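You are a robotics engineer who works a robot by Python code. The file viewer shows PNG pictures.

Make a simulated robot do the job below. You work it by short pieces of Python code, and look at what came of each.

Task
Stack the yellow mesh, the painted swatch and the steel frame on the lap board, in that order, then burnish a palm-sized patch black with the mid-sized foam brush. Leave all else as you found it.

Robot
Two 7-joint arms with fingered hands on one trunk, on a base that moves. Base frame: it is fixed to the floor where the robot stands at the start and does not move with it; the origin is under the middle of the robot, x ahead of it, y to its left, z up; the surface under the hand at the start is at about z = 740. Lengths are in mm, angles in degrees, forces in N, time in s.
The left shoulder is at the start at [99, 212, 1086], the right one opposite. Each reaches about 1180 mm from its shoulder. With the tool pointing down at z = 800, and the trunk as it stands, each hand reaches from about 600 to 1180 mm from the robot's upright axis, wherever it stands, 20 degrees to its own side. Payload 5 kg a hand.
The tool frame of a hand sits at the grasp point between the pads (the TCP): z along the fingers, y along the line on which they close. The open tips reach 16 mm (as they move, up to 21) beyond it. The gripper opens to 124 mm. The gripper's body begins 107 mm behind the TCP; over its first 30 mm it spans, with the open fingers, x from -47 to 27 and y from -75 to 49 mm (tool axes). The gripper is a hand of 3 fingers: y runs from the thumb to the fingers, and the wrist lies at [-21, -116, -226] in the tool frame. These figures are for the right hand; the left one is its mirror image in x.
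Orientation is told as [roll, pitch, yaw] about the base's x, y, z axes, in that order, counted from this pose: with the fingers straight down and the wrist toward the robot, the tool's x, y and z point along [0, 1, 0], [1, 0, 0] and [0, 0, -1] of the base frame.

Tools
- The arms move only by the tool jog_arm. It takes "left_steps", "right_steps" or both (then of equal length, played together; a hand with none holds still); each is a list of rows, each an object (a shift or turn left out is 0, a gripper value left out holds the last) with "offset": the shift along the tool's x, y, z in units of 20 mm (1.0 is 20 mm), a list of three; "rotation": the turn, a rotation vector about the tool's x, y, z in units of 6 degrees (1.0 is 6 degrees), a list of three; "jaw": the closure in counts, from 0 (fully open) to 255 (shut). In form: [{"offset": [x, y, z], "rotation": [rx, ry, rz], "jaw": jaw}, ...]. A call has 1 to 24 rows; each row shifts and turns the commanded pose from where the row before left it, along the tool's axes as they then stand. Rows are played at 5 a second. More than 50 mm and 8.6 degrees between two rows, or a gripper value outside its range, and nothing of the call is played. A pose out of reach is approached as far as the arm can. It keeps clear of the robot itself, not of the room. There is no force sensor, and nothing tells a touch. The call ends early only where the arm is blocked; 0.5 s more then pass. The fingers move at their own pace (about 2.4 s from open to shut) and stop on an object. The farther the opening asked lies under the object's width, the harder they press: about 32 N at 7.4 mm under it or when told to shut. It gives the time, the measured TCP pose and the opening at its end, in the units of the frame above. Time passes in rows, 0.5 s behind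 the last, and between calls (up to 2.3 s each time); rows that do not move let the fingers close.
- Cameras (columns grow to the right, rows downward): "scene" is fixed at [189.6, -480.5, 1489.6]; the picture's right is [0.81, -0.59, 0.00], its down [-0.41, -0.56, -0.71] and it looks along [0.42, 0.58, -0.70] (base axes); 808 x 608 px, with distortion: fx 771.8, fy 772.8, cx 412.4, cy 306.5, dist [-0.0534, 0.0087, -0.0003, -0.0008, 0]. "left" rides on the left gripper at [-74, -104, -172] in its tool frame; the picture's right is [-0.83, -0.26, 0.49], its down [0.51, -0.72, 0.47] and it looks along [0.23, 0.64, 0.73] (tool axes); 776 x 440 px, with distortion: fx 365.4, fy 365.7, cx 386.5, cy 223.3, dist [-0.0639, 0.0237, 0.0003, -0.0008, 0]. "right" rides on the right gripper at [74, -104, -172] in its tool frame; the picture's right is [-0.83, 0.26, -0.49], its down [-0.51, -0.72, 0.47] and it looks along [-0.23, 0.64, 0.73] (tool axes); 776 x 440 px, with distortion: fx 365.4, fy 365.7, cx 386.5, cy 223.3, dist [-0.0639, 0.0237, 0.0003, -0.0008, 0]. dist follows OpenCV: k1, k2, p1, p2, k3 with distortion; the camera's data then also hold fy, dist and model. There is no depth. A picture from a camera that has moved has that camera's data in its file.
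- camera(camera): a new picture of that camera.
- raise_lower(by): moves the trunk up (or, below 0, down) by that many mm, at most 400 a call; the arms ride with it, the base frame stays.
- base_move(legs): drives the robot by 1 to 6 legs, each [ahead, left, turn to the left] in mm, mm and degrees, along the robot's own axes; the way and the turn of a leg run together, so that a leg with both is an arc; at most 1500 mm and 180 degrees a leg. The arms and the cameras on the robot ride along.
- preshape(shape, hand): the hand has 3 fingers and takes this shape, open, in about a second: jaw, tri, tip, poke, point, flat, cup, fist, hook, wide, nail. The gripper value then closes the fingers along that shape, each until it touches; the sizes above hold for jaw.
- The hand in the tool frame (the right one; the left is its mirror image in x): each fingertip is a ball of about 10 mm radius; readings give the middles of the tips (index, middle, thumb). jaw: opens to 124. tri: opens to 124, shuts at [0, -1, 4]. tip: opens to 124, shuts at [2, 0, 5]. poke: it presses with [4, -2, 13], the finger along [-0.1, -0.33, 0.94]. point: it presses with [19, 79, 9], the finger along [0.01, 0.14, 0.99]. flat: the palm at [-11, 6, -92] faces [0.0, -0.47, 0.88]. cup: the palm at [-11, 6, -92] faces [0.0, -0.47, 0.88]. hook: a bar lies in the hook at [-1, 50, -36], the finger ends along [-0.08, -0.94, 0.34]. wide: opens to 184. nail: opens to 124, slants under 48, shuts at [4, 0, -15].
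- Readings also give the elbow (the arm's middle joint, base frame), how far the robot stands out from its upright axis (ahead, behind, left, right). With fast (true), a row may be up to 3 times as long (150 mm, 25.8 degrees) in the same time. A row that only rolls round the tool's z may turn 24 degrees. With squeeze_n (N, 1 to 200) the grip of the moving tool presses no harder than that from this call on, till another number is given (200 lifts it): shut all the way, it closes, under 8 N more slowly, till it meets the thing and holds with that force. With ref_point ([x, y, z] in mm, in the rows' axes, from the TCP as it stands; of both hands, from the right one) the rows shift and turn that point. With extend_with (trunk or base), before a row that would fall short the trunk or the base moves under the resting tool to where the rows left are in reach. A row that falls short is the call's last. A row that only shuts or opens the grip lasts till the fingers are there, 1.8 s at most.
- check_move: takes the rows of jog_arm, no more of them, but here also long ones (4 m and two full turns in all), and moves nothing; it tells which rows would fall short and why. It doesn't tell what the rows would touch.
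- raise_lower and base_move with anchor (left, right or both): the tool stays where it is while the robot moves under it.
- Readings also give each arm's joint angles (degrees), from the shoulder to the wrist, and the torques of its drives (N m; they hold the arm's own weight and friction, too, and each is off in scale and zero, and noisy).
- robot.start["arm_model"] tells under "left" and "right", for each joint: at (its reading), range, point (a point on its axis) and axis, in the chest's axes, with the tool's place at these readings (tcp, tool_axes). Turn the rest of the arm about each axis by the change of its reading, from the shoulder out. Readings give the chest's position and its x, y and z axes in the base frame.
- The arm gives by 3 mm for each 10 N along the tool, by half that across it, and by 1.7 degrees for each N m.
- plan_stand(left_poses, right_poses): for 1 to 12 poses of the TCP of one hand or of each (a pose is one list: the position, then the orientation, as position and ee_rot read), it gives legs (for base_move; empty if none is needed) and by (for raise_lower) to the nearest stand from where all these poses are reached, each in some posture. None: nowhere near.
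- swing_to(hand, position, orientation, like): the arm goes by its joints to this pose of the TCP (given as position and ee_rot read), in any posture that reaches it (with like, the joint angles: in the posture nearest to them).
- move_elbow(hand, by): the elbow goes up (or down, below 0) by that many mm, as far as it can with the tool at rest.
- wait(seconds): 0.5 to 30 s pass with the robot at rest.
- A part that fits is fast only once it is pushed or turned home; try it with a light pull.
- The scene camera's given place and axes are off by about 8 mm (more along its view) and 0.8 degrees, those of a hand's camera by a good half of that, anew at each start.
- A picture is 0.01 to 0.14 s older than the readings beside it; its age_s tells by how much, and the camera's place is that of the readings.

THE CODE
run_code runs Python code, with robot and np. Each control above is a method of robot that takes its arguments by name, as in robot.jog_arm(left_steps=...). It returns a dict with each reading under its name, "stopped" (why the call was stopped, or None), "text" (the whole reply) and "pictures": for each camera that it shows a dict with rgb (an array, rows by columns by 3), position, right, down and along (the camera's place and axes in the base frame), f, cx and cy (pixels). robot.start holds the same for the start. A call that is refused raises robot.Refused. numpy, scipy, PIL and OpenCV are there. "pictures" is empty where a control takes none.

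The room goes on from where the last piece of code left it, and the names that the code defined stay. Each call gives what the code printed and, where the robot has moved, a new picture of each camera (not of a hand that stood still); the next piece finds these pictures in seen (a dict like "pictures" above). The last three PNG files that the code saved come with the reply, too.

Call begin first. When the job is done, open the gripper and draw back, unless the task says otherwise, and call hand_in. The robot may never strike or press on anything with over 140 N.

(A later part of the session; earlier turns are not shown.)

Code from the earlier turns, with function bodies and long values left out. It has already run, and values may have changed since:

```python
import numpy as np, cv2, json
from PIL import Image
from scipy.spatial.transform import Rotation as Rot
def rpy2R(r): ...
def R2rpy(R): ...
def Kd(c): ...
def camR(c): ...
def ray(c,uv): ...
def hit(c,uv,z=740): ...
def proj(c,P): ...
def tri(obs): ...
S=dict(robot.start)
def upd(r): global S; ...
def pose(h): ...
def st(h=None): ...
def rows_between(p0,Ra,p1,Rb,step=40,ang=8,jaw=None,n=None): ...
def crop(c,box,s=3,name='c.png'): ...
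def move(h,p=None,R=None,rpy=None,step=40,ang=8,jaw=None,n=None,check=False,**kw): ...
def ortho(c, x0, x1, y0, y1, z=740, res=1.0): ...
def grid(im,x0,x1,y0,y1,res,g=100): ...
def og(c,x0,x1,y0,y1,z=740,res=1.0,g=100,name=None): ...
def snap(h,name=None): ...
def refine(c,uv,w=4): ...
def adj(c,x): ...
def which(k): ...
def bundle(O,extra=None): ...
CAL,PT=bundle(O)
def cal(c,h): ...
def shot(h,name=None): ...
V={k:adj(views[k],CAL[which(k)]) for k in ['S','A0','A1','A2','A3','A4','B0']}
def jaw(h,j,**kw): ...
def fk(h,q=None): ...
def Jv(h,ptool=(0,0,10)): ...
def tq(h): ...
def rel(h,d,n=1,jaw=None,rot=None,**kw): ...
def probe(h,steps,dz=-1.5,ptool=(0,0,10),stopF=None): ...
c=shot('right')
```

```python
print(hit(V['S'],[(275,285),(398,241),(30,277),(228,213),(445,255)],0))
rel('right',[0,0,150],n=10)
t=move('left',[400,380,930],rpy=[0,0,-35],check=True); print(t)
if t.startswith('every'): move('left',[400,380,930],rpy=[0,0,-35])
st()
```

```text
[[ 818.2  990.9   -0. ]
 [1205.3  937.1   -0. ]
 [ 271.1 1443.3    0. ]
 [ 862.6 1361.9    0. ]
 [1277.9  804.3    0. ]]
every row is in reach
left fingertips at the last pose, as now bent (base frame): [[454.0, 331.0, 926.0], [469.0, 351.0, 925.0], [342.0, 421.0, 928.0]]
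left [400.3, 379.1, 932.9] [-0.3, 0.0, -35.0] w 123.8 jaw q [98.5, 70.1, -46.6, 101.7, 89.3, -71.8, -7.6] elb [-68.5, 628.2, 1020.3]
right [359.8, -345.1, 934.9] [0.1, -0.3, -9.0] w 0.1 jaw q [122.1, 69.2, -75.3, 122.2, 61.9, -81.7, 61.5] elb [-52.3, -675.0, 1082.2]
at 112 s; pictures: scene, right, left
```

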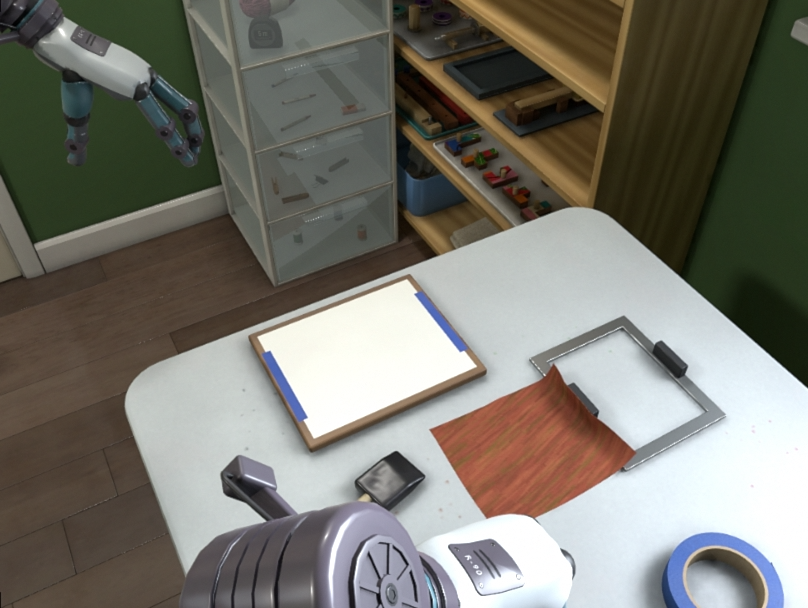

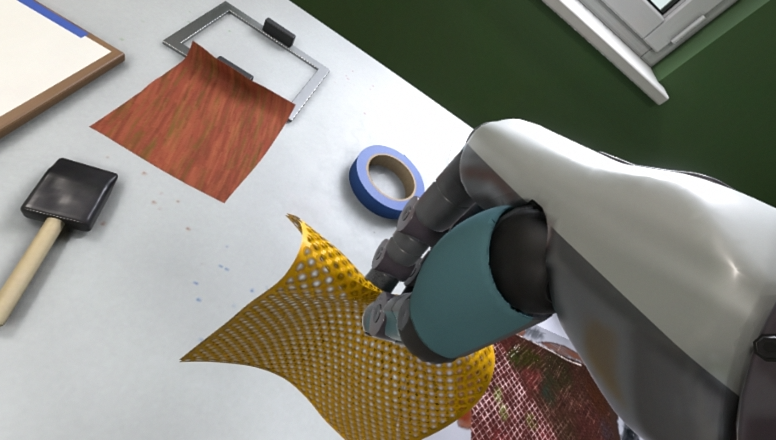

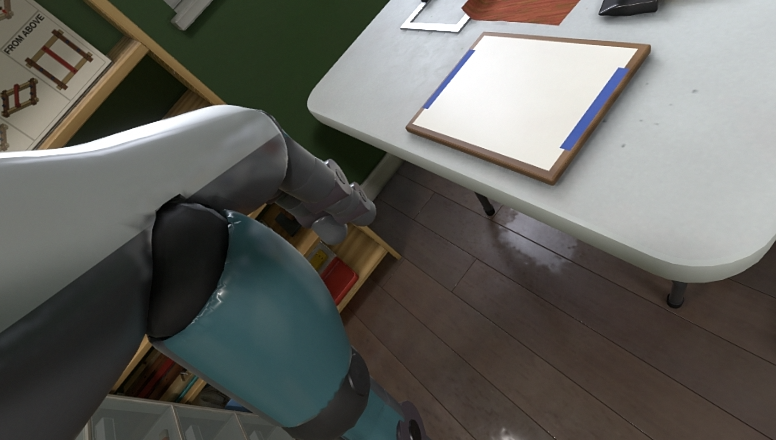

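```python
t=move('left',[480,360,870],rpy=[0,-25,-55],check=True); print(t)
if t.startswith('every'): move('left',[480,360,870],rpy=[0,-25,-55])
BC=np.mean([PT[k] for k in ['p_nl','p_nr','p_fr','p_fl']],0); ub=(PT['p_fl']+PT['p_fr']-PT['p_nl']-PT['p_nr']); ub[2]=0; ub/=np.linalg.norm(ub); vb=np.array([-ub[1],ub[0],0]); yawb=np.degrees(np.arctan2(ub[1],ub[0]))
print(BC,yawb)
def B(a,b,z): 
    p=BC+a*ub+b*vb; return np.array([p[0],p[1],z])
print(move('right',B(42,0,775),rpy=[0,0,yawb],check=True))
t=move('right',B(-30,0,950),rpy=[0,0,yawb-0.35],check=True); print(t)
if t.startswith('every'): move('right',B(-30,0,950),rpy=[0,0,yawb-0.35],step=25)
st()
```

```text
every row is in reach
left fingertips at the last pose, as now bent (base frame): [[511.0, 301.0, 893.0], [532.0, 314.0, 893.0], [444.0, 414.0, 835.0]]
[527.8  64.3 756.9] -7.509962284639201
every row is in reach
right fingertips at the last pose, as now bent (base frame): [[579.0, 67.0, 768.0], [571.0, 44.0, 769.0], [559.0, 61.0, 770.0]]
every row is in reach
right fingertips at the last pose, as now bent (base frame): [[509.0, 76.0, 943.0], [500.0, 53.0, 944.0], [489.0, 70.0, 945.0]]
left [480.9, 359.7, 865.6] [0.1, -24.9, -54.9] w 123.9 jaw q [84.0, 62.1, -37.3, 85.2, 115.0, -57.1, -51.7] elb [-48.6, 596.8, 944.5]
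right [498.2, 69.7, 947.8] [0.1, 0.0, -8.1] w 0.1 jaw q [127.0, 16.3, -80.8, 89.0, 54.2, -92.0, 76.9] elb [217.3, -338.0, 1100.2]
at 119 s; pictures: scene, right, left
```

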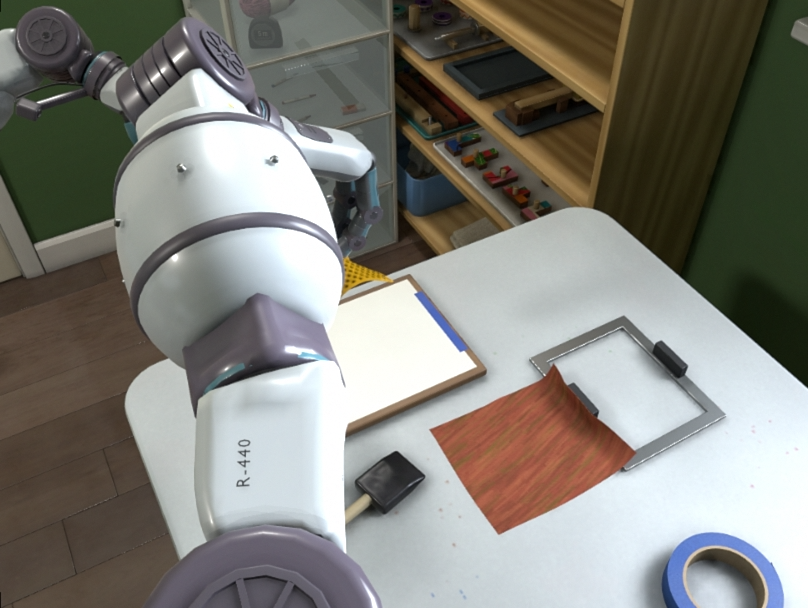

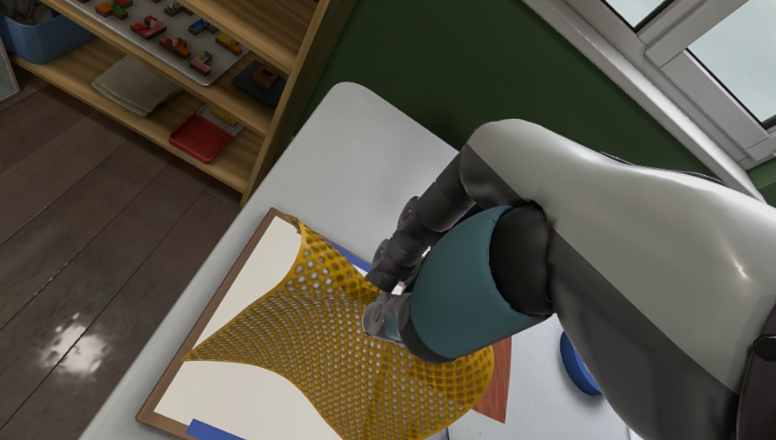

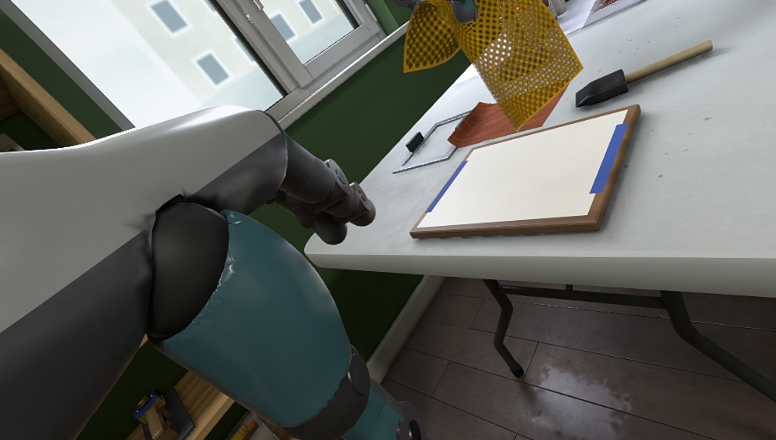

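```python
cr=shot('right'); cl=shot('left')
def toB(P): 
    P=np.array(P,float); d=P-BC; return np.stack([d@ub,d@vb,P[...,2]],-1)
P,e=tri([(cr,(180,360)),(cl,(518,131))]); print(P,e,toB(P))
P,e=tri([(cr,(287,214)),(cl,(403,72))]); print(P,e,toB(P))
print(toB(pose('right')[0]))
print(toB(hit(cl,[(601,193),(627,124),(426,213),(468,160)],757)))
crop(cl,(360,0,720,260),3,'a.png')
```

```text
[456.8 162.8 850.2] [array([ 0.2, -2.3]), array([ 1.7, -0.6])] [-83.2  88.4 850.2]
[538.6 140.9 935.8] [array([-0.2, -3.6]), array([ 2.4, -0.2])] [  0.7  77.3 935.8]
[-30.1   1.5 947.8]
[[-114.4   65.6  757. ]
 [-115.2  -51.2  757. ]
 [ 113.4   64.7  757. ]
 [ 105.6  -56.2  757. ]]
at 119 s; pictures: a.png
```

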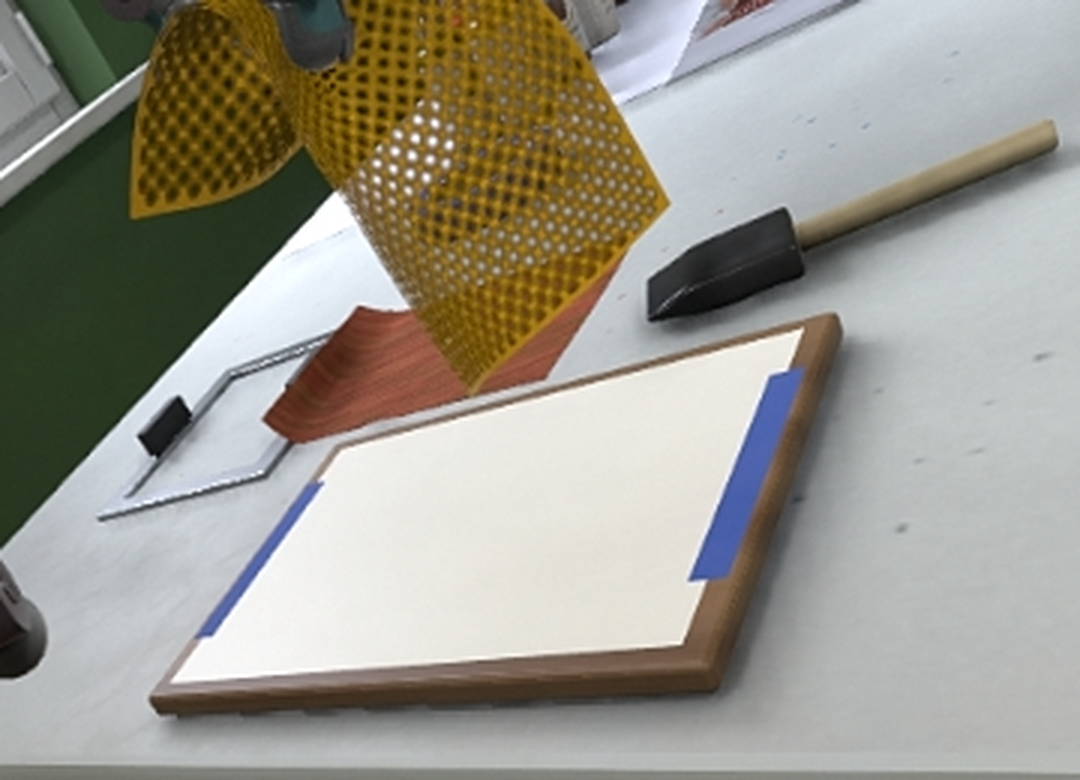

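```python
def path(h,pts,step=10,jaw=None,**kw):
    # pts: list of (position, R or None); starts from the measured pose
    p,R=pose(h); rows=[]
    for q,Rq in pts:
        q=np.array(q,float); Rq=R if Rq is None else Rq
        rows+=rows_between(p,R,q,Rq,step,6,jaw); p,R=q,Rq
    for i in range(0,len(rows),24):
        r=upd(robot.jog_arm(**{h+'_steps':rows[i:i+24]},**kw))
        if r.get('stopped'): break
    return r
path('right',[(B(-50,-2,870),None)],step=15)
path('right',[(B(-38,-2,855),None),(B(-10,-2,837),None),(B(10,-2,815),None),(B(22,-2,797),None)],step=8)
st('right'); print(toB(pose('right')[0]))
cl=shot('left'); crop(cl,(360,20,720,280),3,'a.png')
```

```text
right [548.4, 58.9, 798.4] [0.3, 0.4, -8.2] w 0.1 jaw q [118.4, 15.5, -86.2, 81.3, 47.0, -80.4, 76.3] elb [214.9, -332.0, 1024.3]
[ 21.1  -2.7 798.4]
at 124 s; pictures: scene, right, a.png
```

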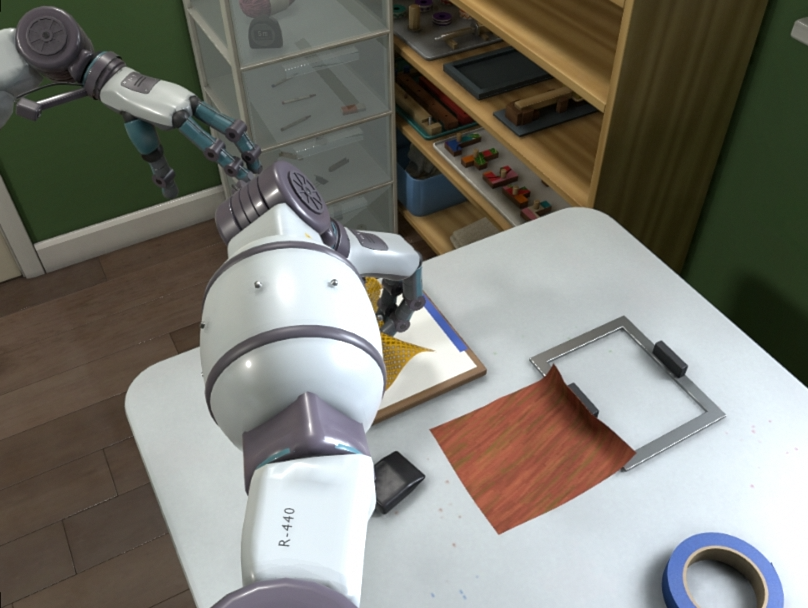

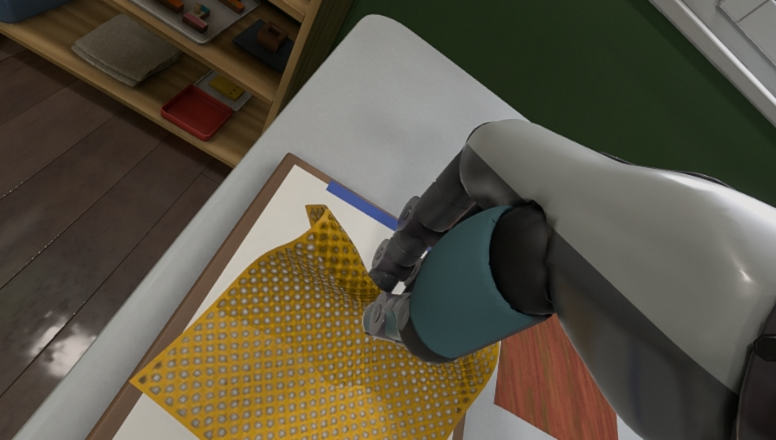

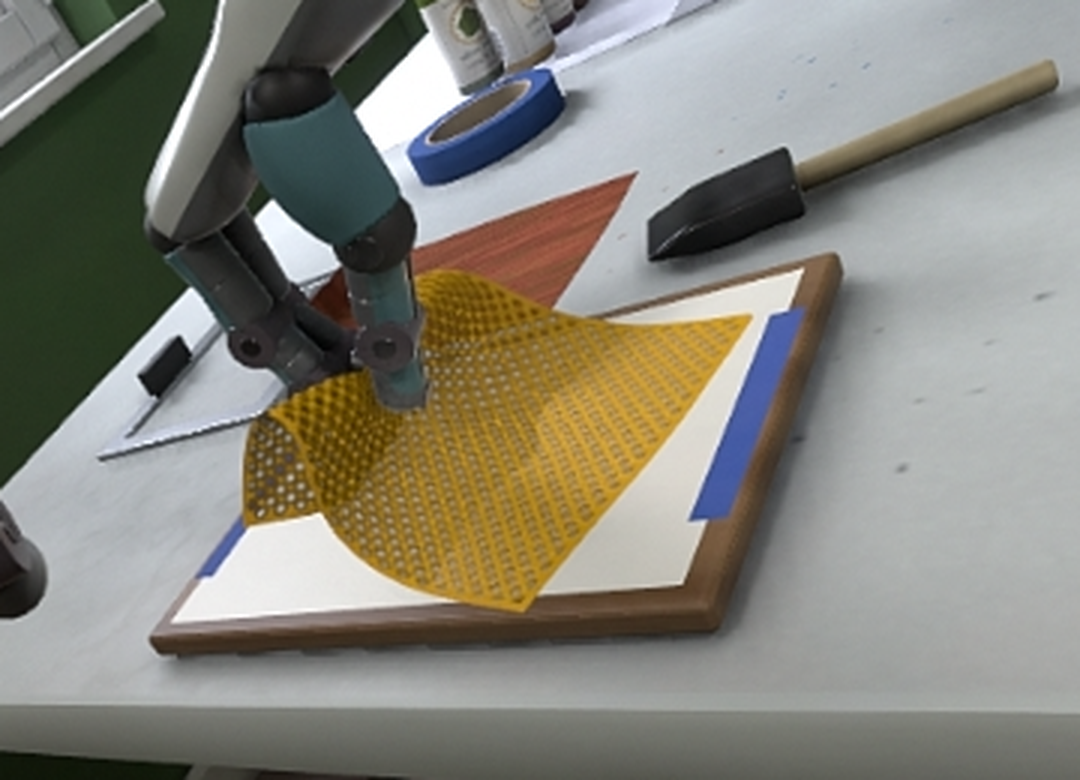

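```python
cr=shot('right')
for n,o in [('nl',[(cr,(130,382)),(cl,(535,223.5))]),('fl',[(cr,(306,206)),(cl,(441.5,195))])]:
    P,e=tri(o); print(n,e,toB(P))
print('nr',toB(hit(cl,(610.5,125),758)),'nl',toB(hit(cl,(535,223.5),758)),toB(hit(cr,(130,382),758)))
print('paper',toB(hit(cl,[(627.5,109.5),(587.5,214.5),(417.5,227)],757)),toB(hit(cr,(295,166),757)))
print('fr',toB(hit(V['S'],(434,350),765)))
```

```text
nl [array([ 0.2, -3.7]), array([ 1.8, -0.5])] [-60.6  97.2 753.7]
fl [array([ 0.2, -2.5]), array([1.4, 0.1])] [ 64.5  65.5 782.6]
nr [-97.7 -56.1 758. ] nl [-62.6 102.8 758. ] [-62.5  95.8 758. ]
paper [[-109.7  -84.7  757. ]
 [-109.4   94.2  757. ]
 [ 110.    93.   757. ]] [109.6  86.2 757. ]
fr [ 73.6 -47.9 765. ]
at 124 s; pictures: none, as the robot has not moved
```

```python
path('right',[(B(24,-2,798),rpy2R([0,0,yawb+5])),(B(24,-2,795),rpy2R([0,0,yawb+11])),(B(26,-2,777),None)],step=4)
st('right'); print(toB(pose('right')[0]))
cl=shot('left'); crop(cl,(360,20,720,280),3,'a.png')
```

```text
right [552.7, 56.4, 775.5] [-0.4, -0.1, 3.6] w 0.1 jaw q [117.0, 17.3, -86.9, 81.1, 48.0, -71.9, 65.5] elb [208.3, -349.7, 1016.0]
[ 25.7  -4.6 775.5]
at 126 s; pictures: scene, right, a.png
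```

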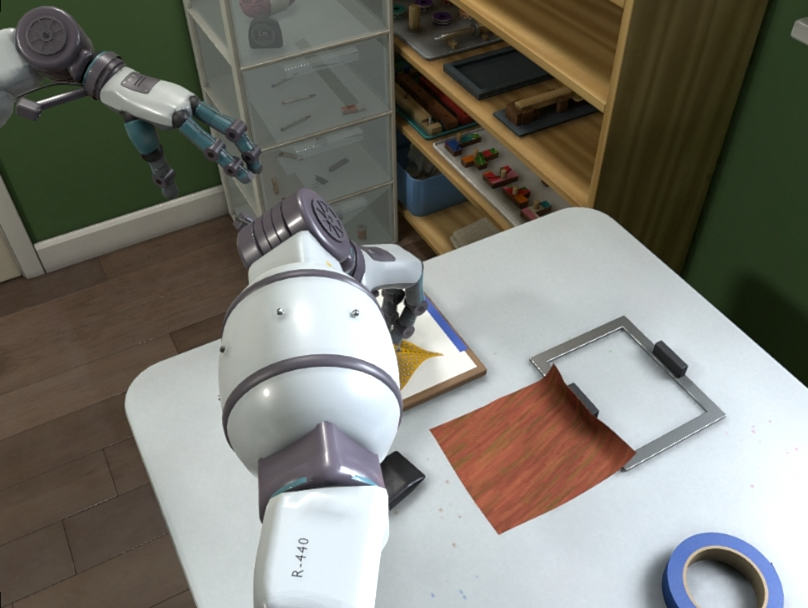

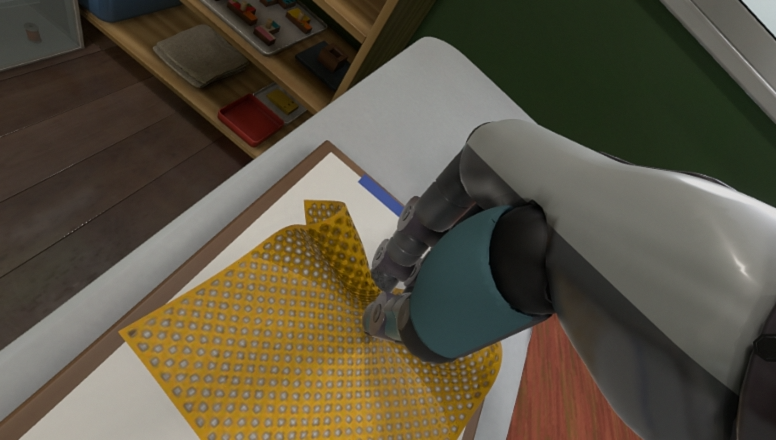

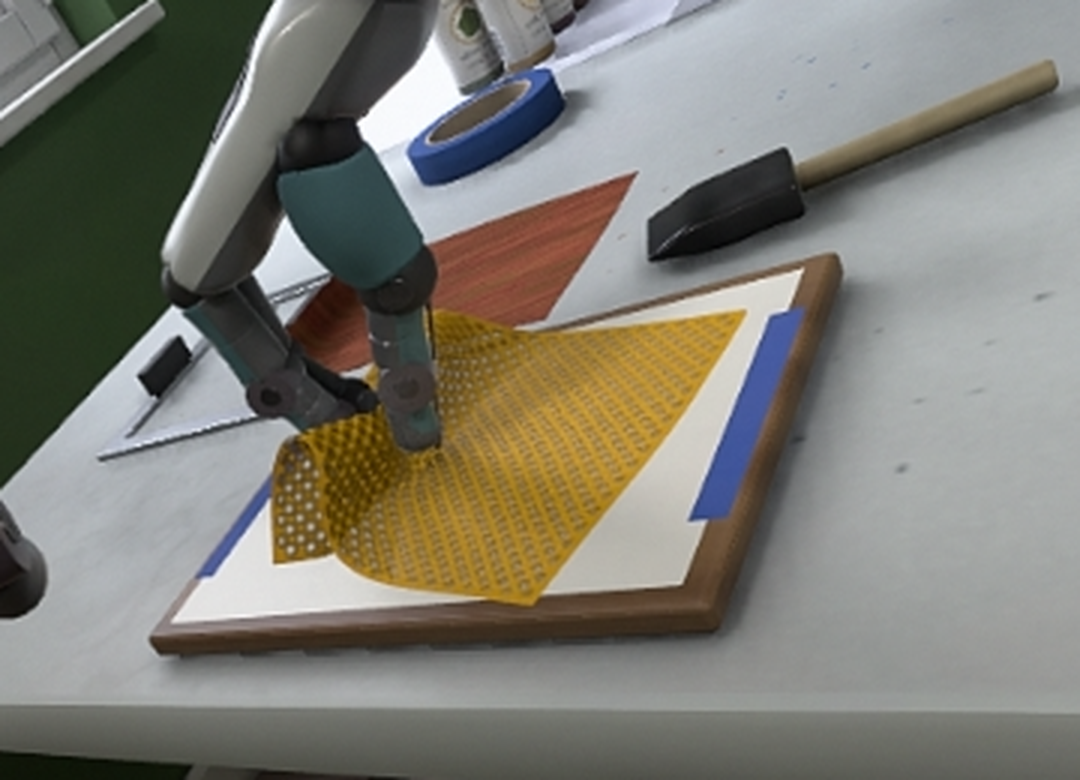

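```python
probe('right',7,dz=-1,stopF=3)
```

```text
cmd 774.5 [554.8, 57.8, 775.0] [-0.4, -0.1, 3.6] Fz 0.4 [ 0.15 -0.21 -1.02 -0.3  -0.05 -0.05 -0.01] tipz [5.5, 3.9, 3.9] 0.1
cmd 773.5 [554.0, 57.2, 773.9] [-0.4, -0.1, 3.6] Fz 1.3 [-1.13 -0.73 -0.38 -1.19  0.09 -0.1  -0.08] tipz [5.5, 3.9, 3.9] 0.1
cmd 772.5 [554.8, 57.0, 773.9] [-0.4, -0.1, 3.6] Fz 0.1 [-0.51 -0.99  0.14 -1.    0.03  0.08  0.01] tipz [5.5, 3.9, 3.9] 0.1
cmd 771.5 [553.9, 57.7, 771.4] [-0.4, -0.1, 3.6] Fz 1.7 [-2.47  0.3  -0.52 -0.87  0.13  0.15 -0.31] tipz [5.5, 3.9, 3.9] 0.1
cmd 770.5 [553.6, 58.4, 772.6] [-0.4, -0.1, 3.6] Fz 3.0 [-2.89 -1.19 -1.15 -1.34  0.18 -0.16 -0.25] tipz [5.5, 3.9, 3.9] 0.1
cmd 769.5 [553.6, 58.4, 772.7] [-0.4, -0.2, 3.6] Fz 2.9 [-1.92 -0.8  -1.96 -1.88  0.27 -0.09 -0.07] tipz [5.5, 3.9, 3.9] 0.1
cmd 768.5 [553.5, 58.4, 772.3] [-0.2, 0.0, 3.5] Fz 5.7 [-4.53 -0.26 -3.21  0.07  0.54 -0.26 -0.2 ] tipz [5.5, 3.9, 3.9] 0.1
at 130 s; pictures: scene, right
```

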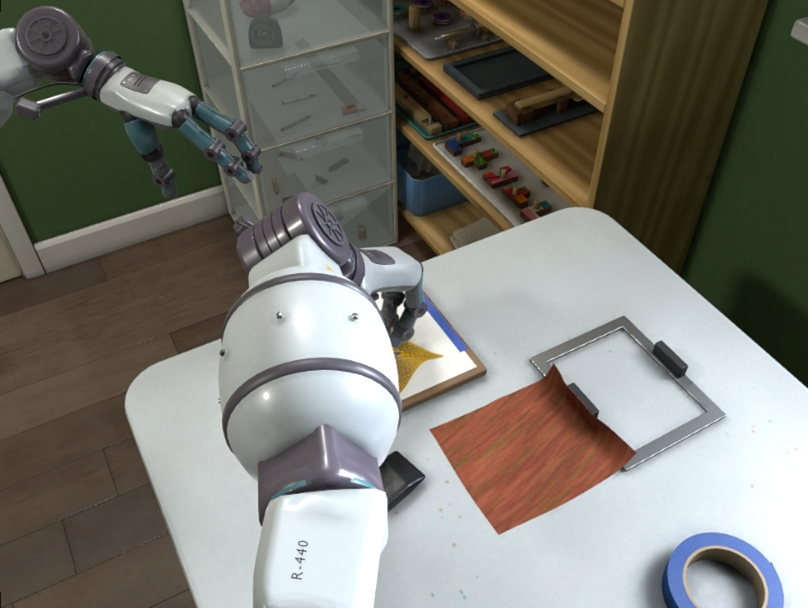

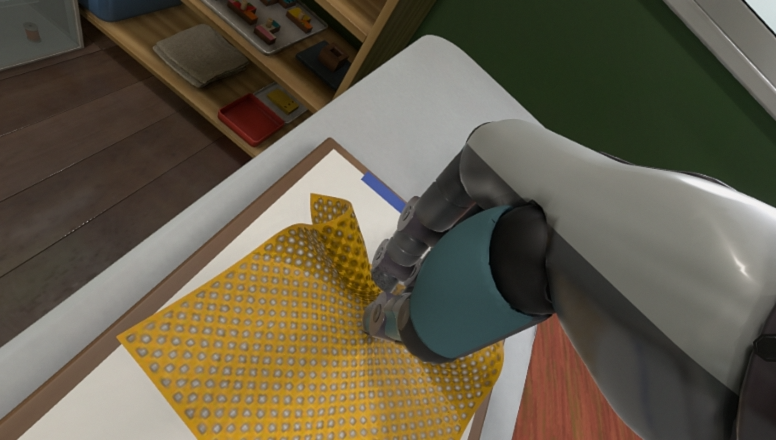

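```python
rel('right',[0,0,1.0])
r=upd(robot.jog_arm(right_steps=[{'jaw':j} for j in (245,235,225,215,205,195,185,175,165,155,145,135)]))
print(S['right_position'],S['right_width'],S['right_fingertips'])
cl=shot('left'); crop(cl,(360,20,720,280),3,'a.png')
```

```text
[554.1, 57.9, 770.8] 60.6 [[7.9, 42.8, 3.2], [-14.5, 38.3, 4.7], [0.2, -39.7, 3.1]]
at 134 s; pictures: scene, right, a.png
```

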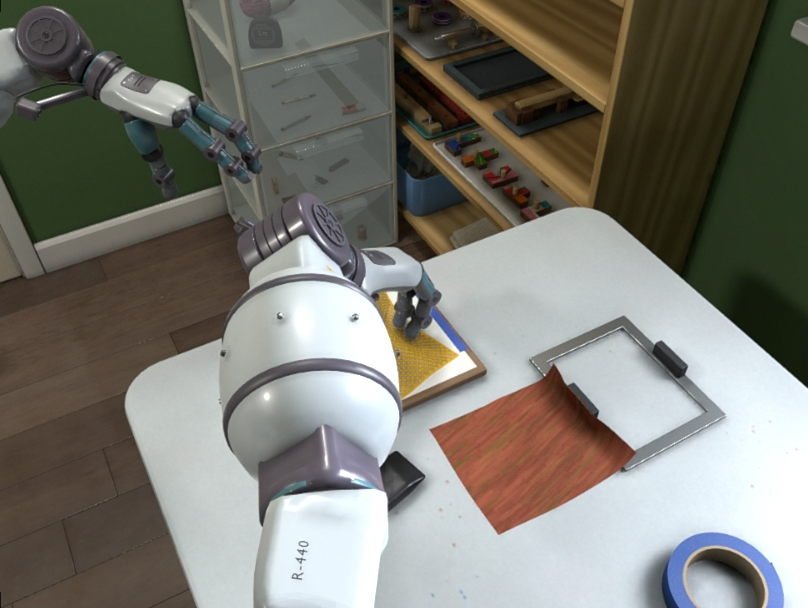

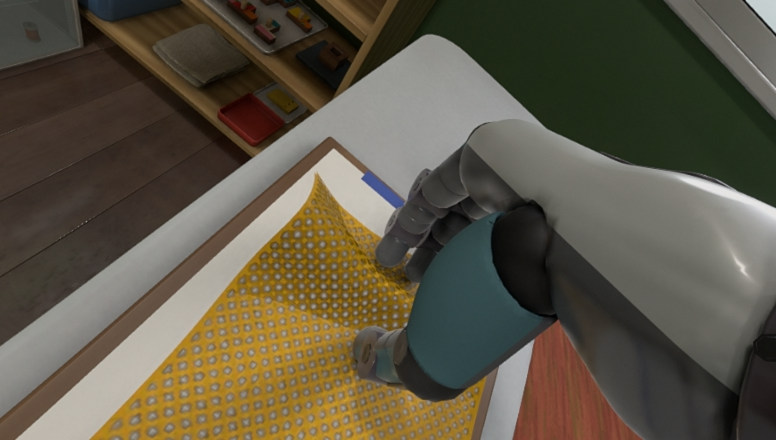

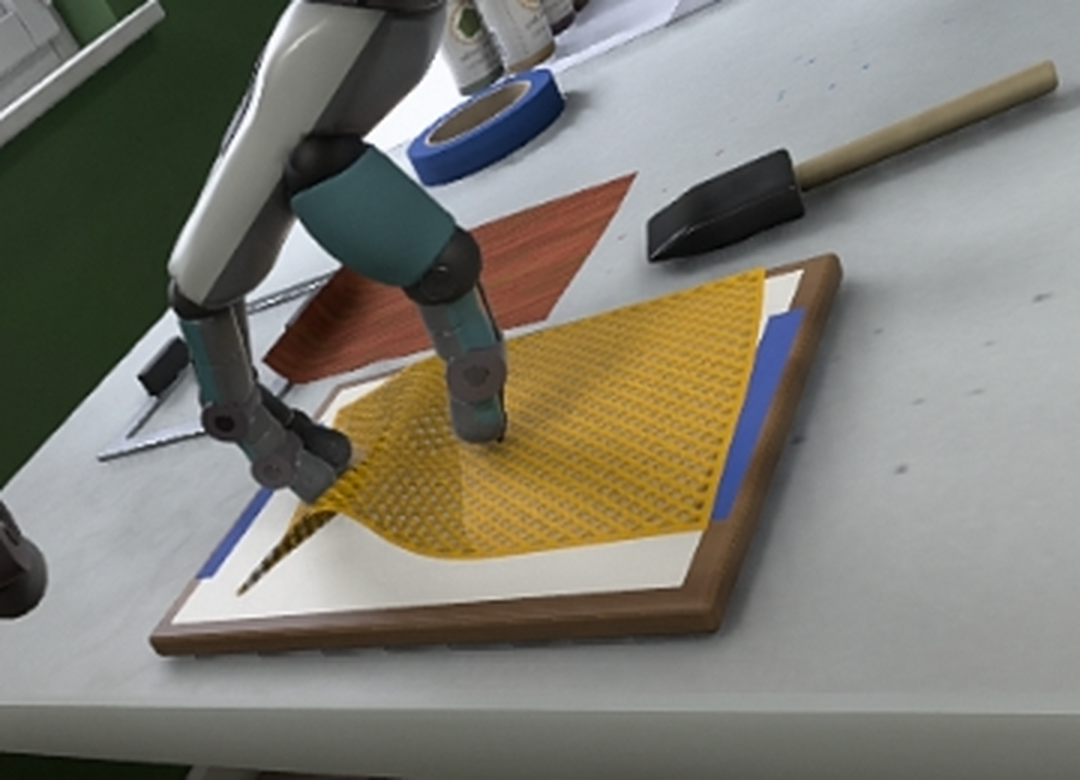

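```python
print(toB(hit(cl,[(615,109),(595.5,196.5),(439,219)],758)))
R=pose('right')[1]; rows=[]; n=8
for i in range(n):
    rv=R.T@np.array([0,0,-7/n]); rows.append({'offset':(R.T@(8*ub+4*vb)/n/20).tolist(),'rotation':(rv/6).tolist(),'jaw':135-int(4*(i+1))}); R=R@Rot.from_rotvec(np.radians(rv)).as_matrix()
r=upd(robot.jog_arm(right_steps=rows))
print(S['right_position'],S['right_width'],S['right_fingertips'])
cl=shot('left'); crop(cl,(360,20,720,280),3,'a.png')
rel('right',[0,0,30],n=5)
cl=shot('left'); crop(cl,(360,20,720,280),3,'b.png')
```

```text
[[ -95.4  -92.7  758. ]
 [-111.1   70.7  758. ]
 [  77.6   81.3  758. ]]
[562.2, 58.9, 770.8] 75.8 [[7.8, 46.9, 4.8], [-14.8, 49.2, 3.3], [0.3, -49.2, 3.7]]
at 138 s; pictures: scene, right, a.png, b.png
```

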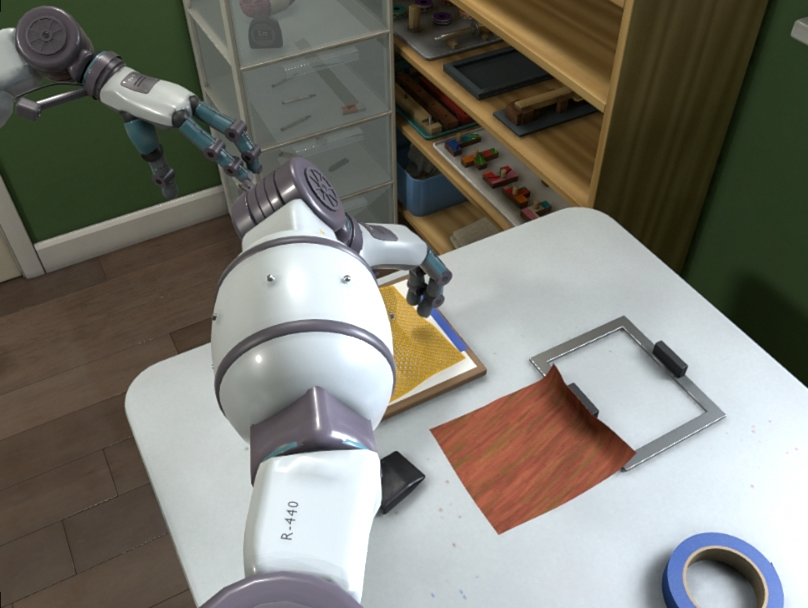

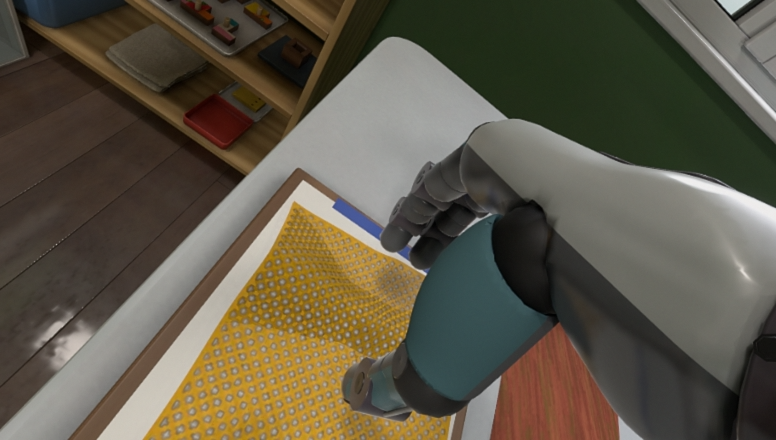

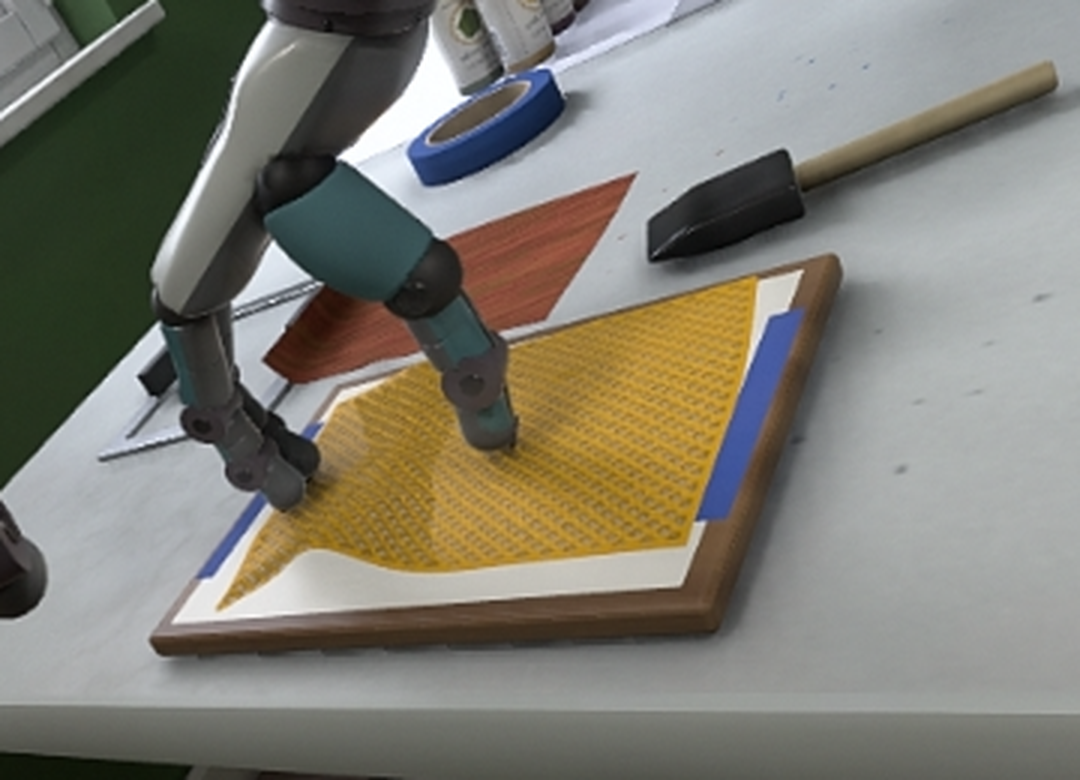

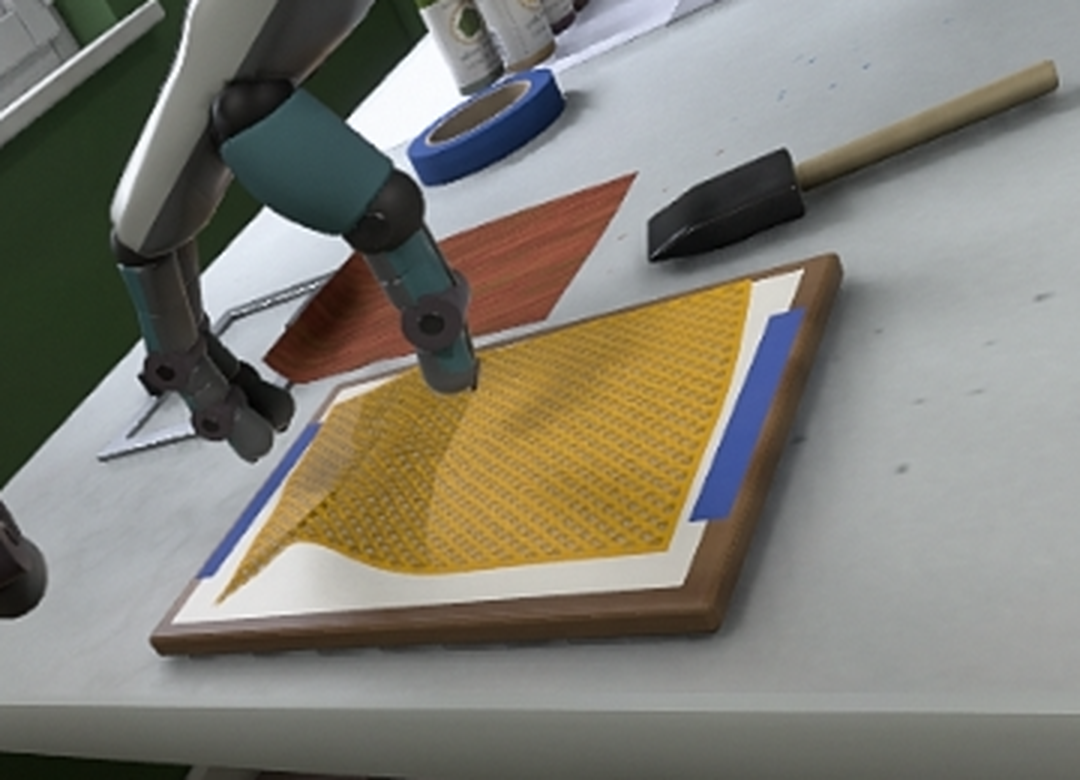

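```python
def board_ortho(c,z=758,res=0.3,ha=150,hb=130,g=20,name=None):
    a=np.arange(ha,-ha,-res); b=np.arange(hb,-hb,-res)
    A,Bb=np.meshgrid(a,b,indexing='ij')
    P=BC[None,None,:]+A[...,None]*ub+Bb[...,None]*vb; P[...,2]=z
    Q=(P.reshape(-1,3)-np.array(c['position']))@camR(c); K,d=Kd(c)
    x=Q[:,0]/Q[:,2];y=Q[:,1]/Q[:,2];r2=x*x+y*y;f=1+d[0]*r2+d[1]*r2*r2
    u=K[0,0]*(x*f+2*d[2]*x*y+d[3]*(r2+2*x*x))+K[0,2]; v=K[1,1]*(y*f+d[2]*(r2+2*y*y)+2*d[3]*x*y)+K[1,2]
    im=cv2.remap(np.ascontiguousarray(c['rgb']),u.reshape(A.shape).astype(np.float32),v.reshape(A.shape).astype(np.float32),cv2.INTER_CUBIC)
    if g:
        for t in np.arange(-140,141,g):
            if abs(t)<ha:
                r=int(round((ha-t)/res)); cv2.line(im,(0,r),(14,r),(255,0,255),1); cv2.putText(im,str(t),(16,r+4),0,0.4,(255,0,255),1)
            if abs(t)<hb:
                q=int(round((hb-t)/res)); cv2.line(im,(q,0),(q,14),(255,0,255),1); cv2.putText(im,str(t),(q-12,26),0,0.4,(255,0,255),1)
        for t in np.arange(-140,141,g):
            for s in np.arange(-140,141,g):
                if abs(t)<ha and abs(s)<hb: cv2.circle(im,(int(round((hb-s)/res)),int(round((ha-t)/res))),1,(0,255,255),-1)
    if name: Image.fromarray(im).save(name)
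    return im
move('right',B(30,0,880),step=20)
move('right',[470,-130,900],rpy=[0,0,10],step=30); st('right')
cs=shot('scene'); cr=shot('right'); cl=shot('left')
Image.fromarray(np.hstack([board_ortho(c,res=0.35) for c in (cs,cr)])).save('a.png')
```

```text
right [468.3, -130.2, 900.0] [0.3, 0.0, 9.7] w 72.0 jaw q [122.1, 43.0, -80.4, 105.4, 59.7, -74.6, 54.3] elb [121.4, -539.0, 1069.0]
at 142 s; pictures: scene, right, a.png
```

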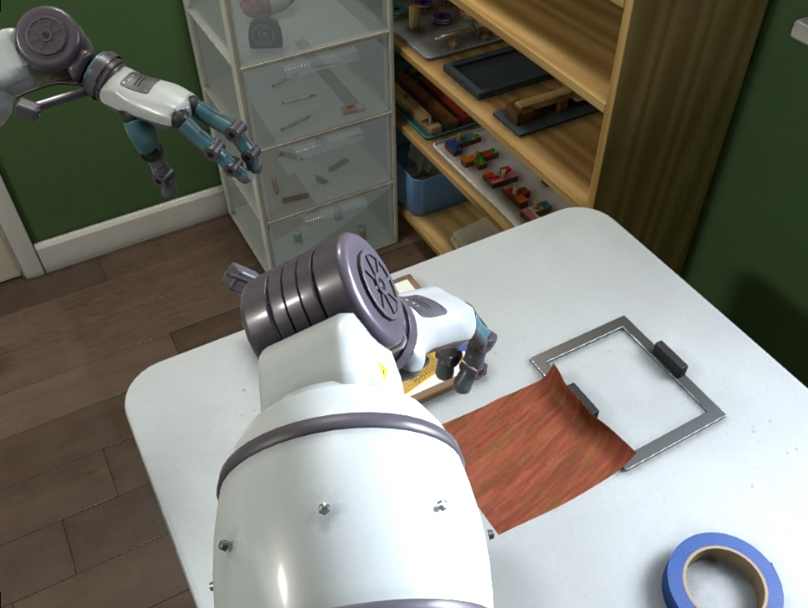

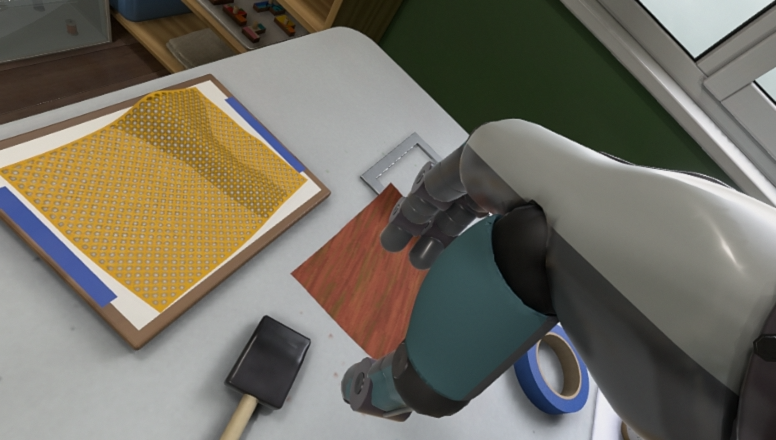

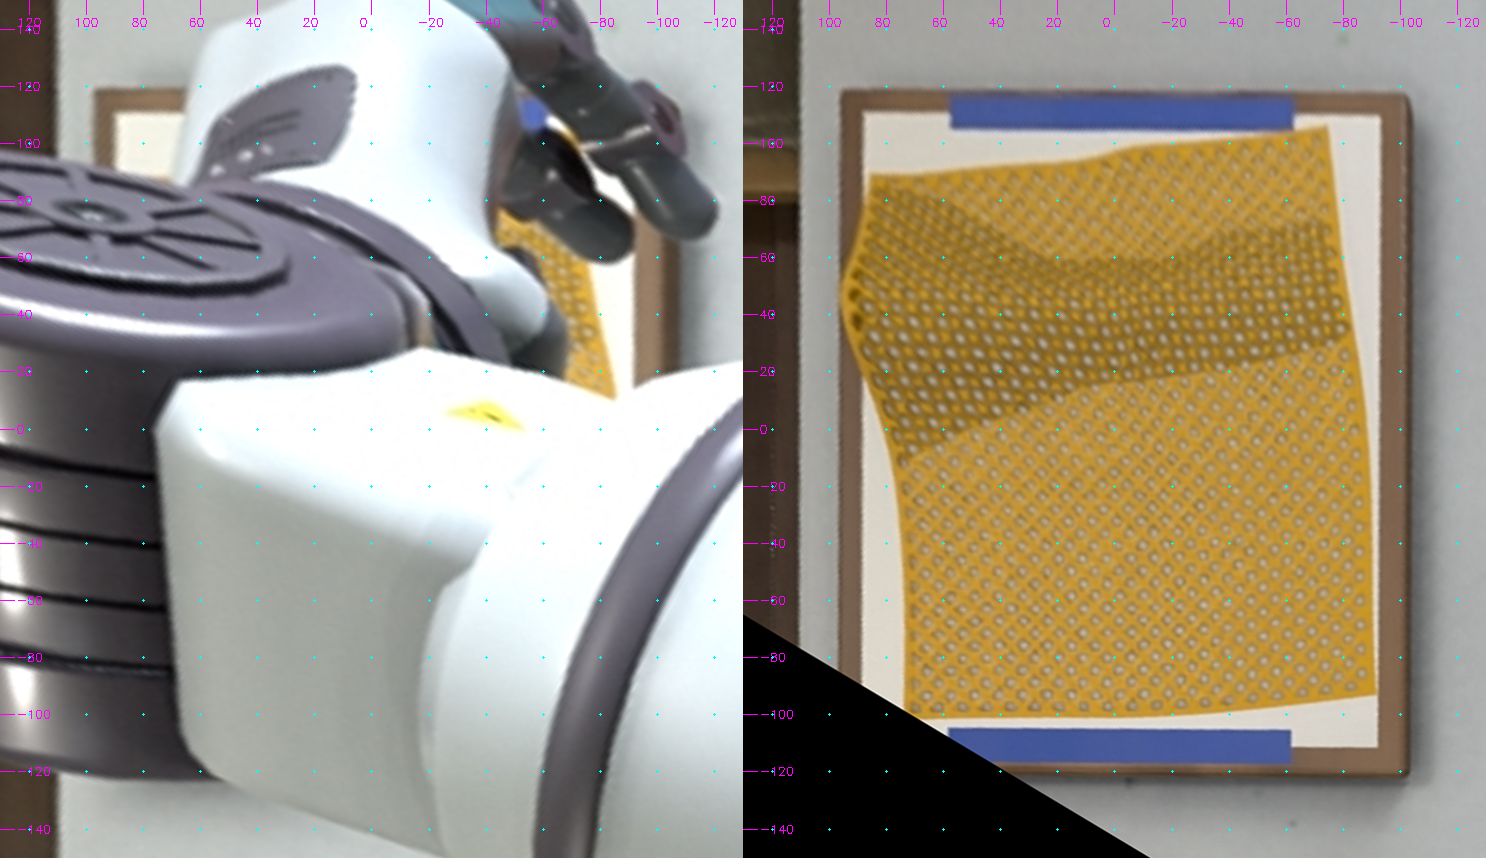

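```python
move('right',B(72,62,850),rpy=[0,0,yawb],step=30,jaw=235)
move('right',B(72,62,790),rpy=[0,0,yawb],step=10)
move('right',B(72,62,777),rpy=[0,0,yawb],step=5); print(toB(pose('right')[0]),S['right_fingertips'])
probe('right',9,dz=-1,stopF=2.5)
cl=shot('left'); crop(cl,(360,20,720,280),3,'a.png')
```

```text
[ 74.4  62.2 778.1] [[7.5, 14.4, 5.4], [-14.7, 14.3, 5.0], [-0.2, -16.2, 4.2]]
cmd 777.1 [609.2, 116.7, 776.6] [0.2, -0.3, -7.4] Fz -0.5 [-0.1  -0.93  0.53 -0.48 -0.06  0.01  0.15] tipz [5.4, 5.0, 4.2] 8.6
cmd 776.1 [609.2, 117.1, 776.7] [0.2, -0.3, -7.4] Fz 0.0 [-1.92 -0.5   0.53  0.76 -0.11  0.04  0.07] tipz [5.4, 5.0, 4.2] 8.6
cmd 775.1 [609.2, 117.1, 776.8] [0.0, -0.3, -7.4] Fz -0.3 [-0.49  0.22  1.03  0.04 -0.06 -0.08  0.12] tipz [5.4, 5.0, 4.2] 8.6
cmd 774.1 [608.7, 116.5, 775.7] [0.2, -0.3, -7.5] Fz 1.1 [-2.19 -1.42 -0.08 -0.3   0.01 -0.08  0.04] tipz [5.4, 5.0, 4.2] 8.6
cmd 773.1 [608.9, 115.9, 773.3] [0.1, -0.3, -7.5] Fz 0.2 [-1.69 -0.43  0.83  0.3  -0.01  0.01  0.16] tipz [5.4, 5.0, 4.2] 8.6
cmd 772.1 [608.7, 116.9, 773.1] [0.1, -0.3, -7.5] Fz -0.2 [-1.57 -0.59  0.56 -0.57 -0.08  0.1   0.22] tipz [5.4, 5.0, 4.2] 8.6
cmd 771.1 [608.3, 116.9, 771.4] [0.2, -0.3, -7.4] Fz 0.1 [-0.99 -0.8   0.48 -0.04 -0.08 -0.04 -0.05] tipz [5.4, 5.0, 4.2] 8.6
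cmd 770.1 [608.2, 116.9, 771.2] [0.2, -0.3, -7.4] Fz 2.1 [-2.01 -1.27 -0.16 -0.22  0.15 -0.29 -0.06] tipz [5.4, 5.0, 4.2] 8.6
cmd 769.1 [608.1, 117.0, 771.1] [0.2, -0.3, -7.4] Fz 2.2 [-4.   -0.93 -0.75 -0.57 -0.01 -0.03 -0.05] tipz [5.4, 5.0, 4.2] 8.6
at 151 s; pictures: scene, right, a.png
```

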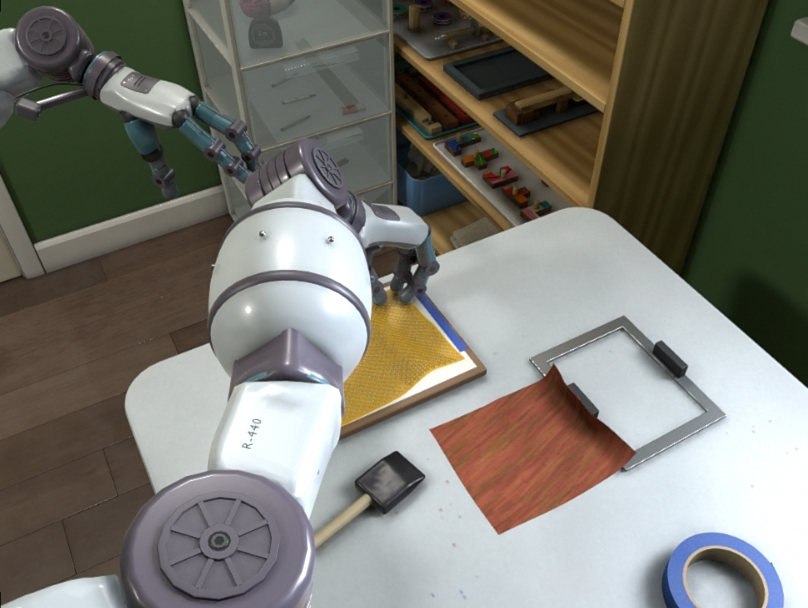

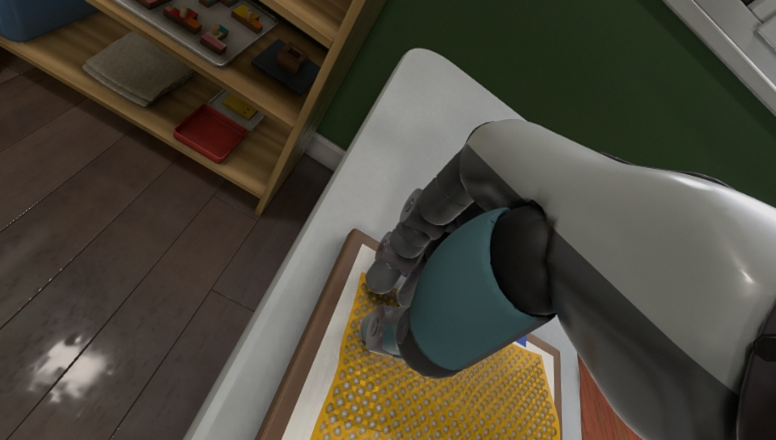

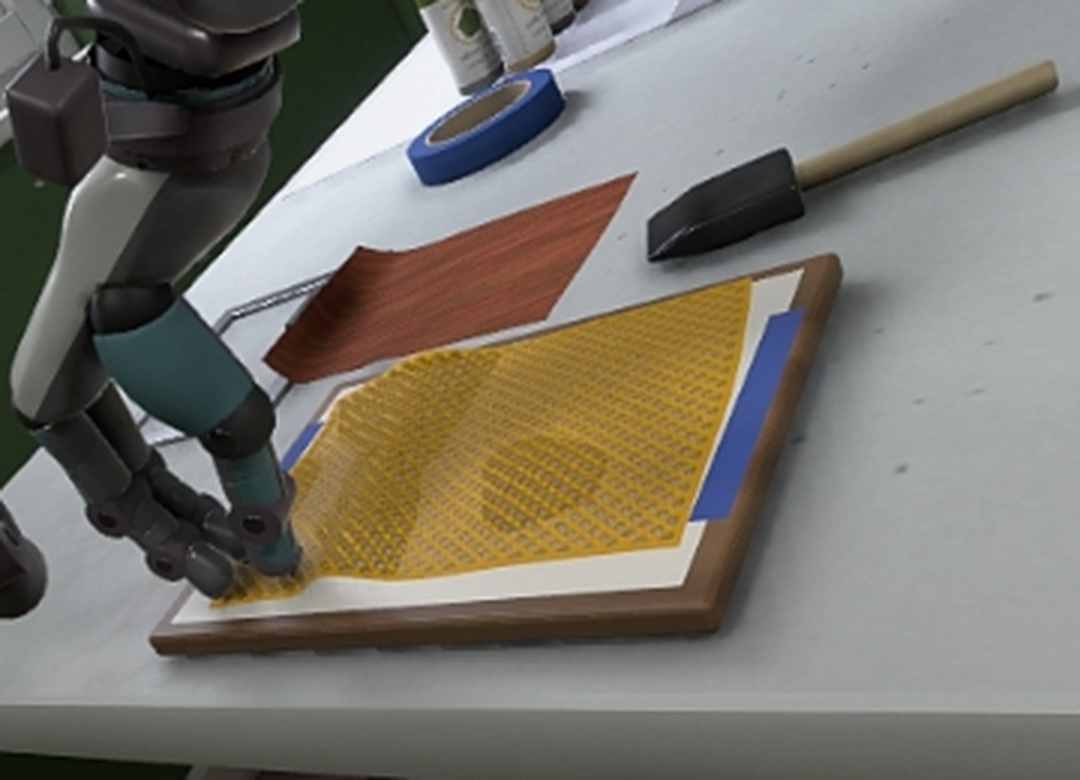

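```python
rel('right',[0,0,-0.5])
rel('right',12*ub-2*vb,n=6); print(toB(pose('right')[0]))
cl=shot('left'); crop(cl,(360,20,720,280),3,'a.png')
rel('right',[0,0,40],n=5)
move('right',[470,-130,900],rpy=[0,0,10],step=30)
cr=shot('right'); cl=shot('left'); crop(cl,(360,20,720,280),3,'b.png')
board_ortho(cr,res=0.35,name='c.png');
```

```text
[ 85.6  60.2 771.1]
at 156 s; pictures: scene, right, a.png, b.png, c.png
```

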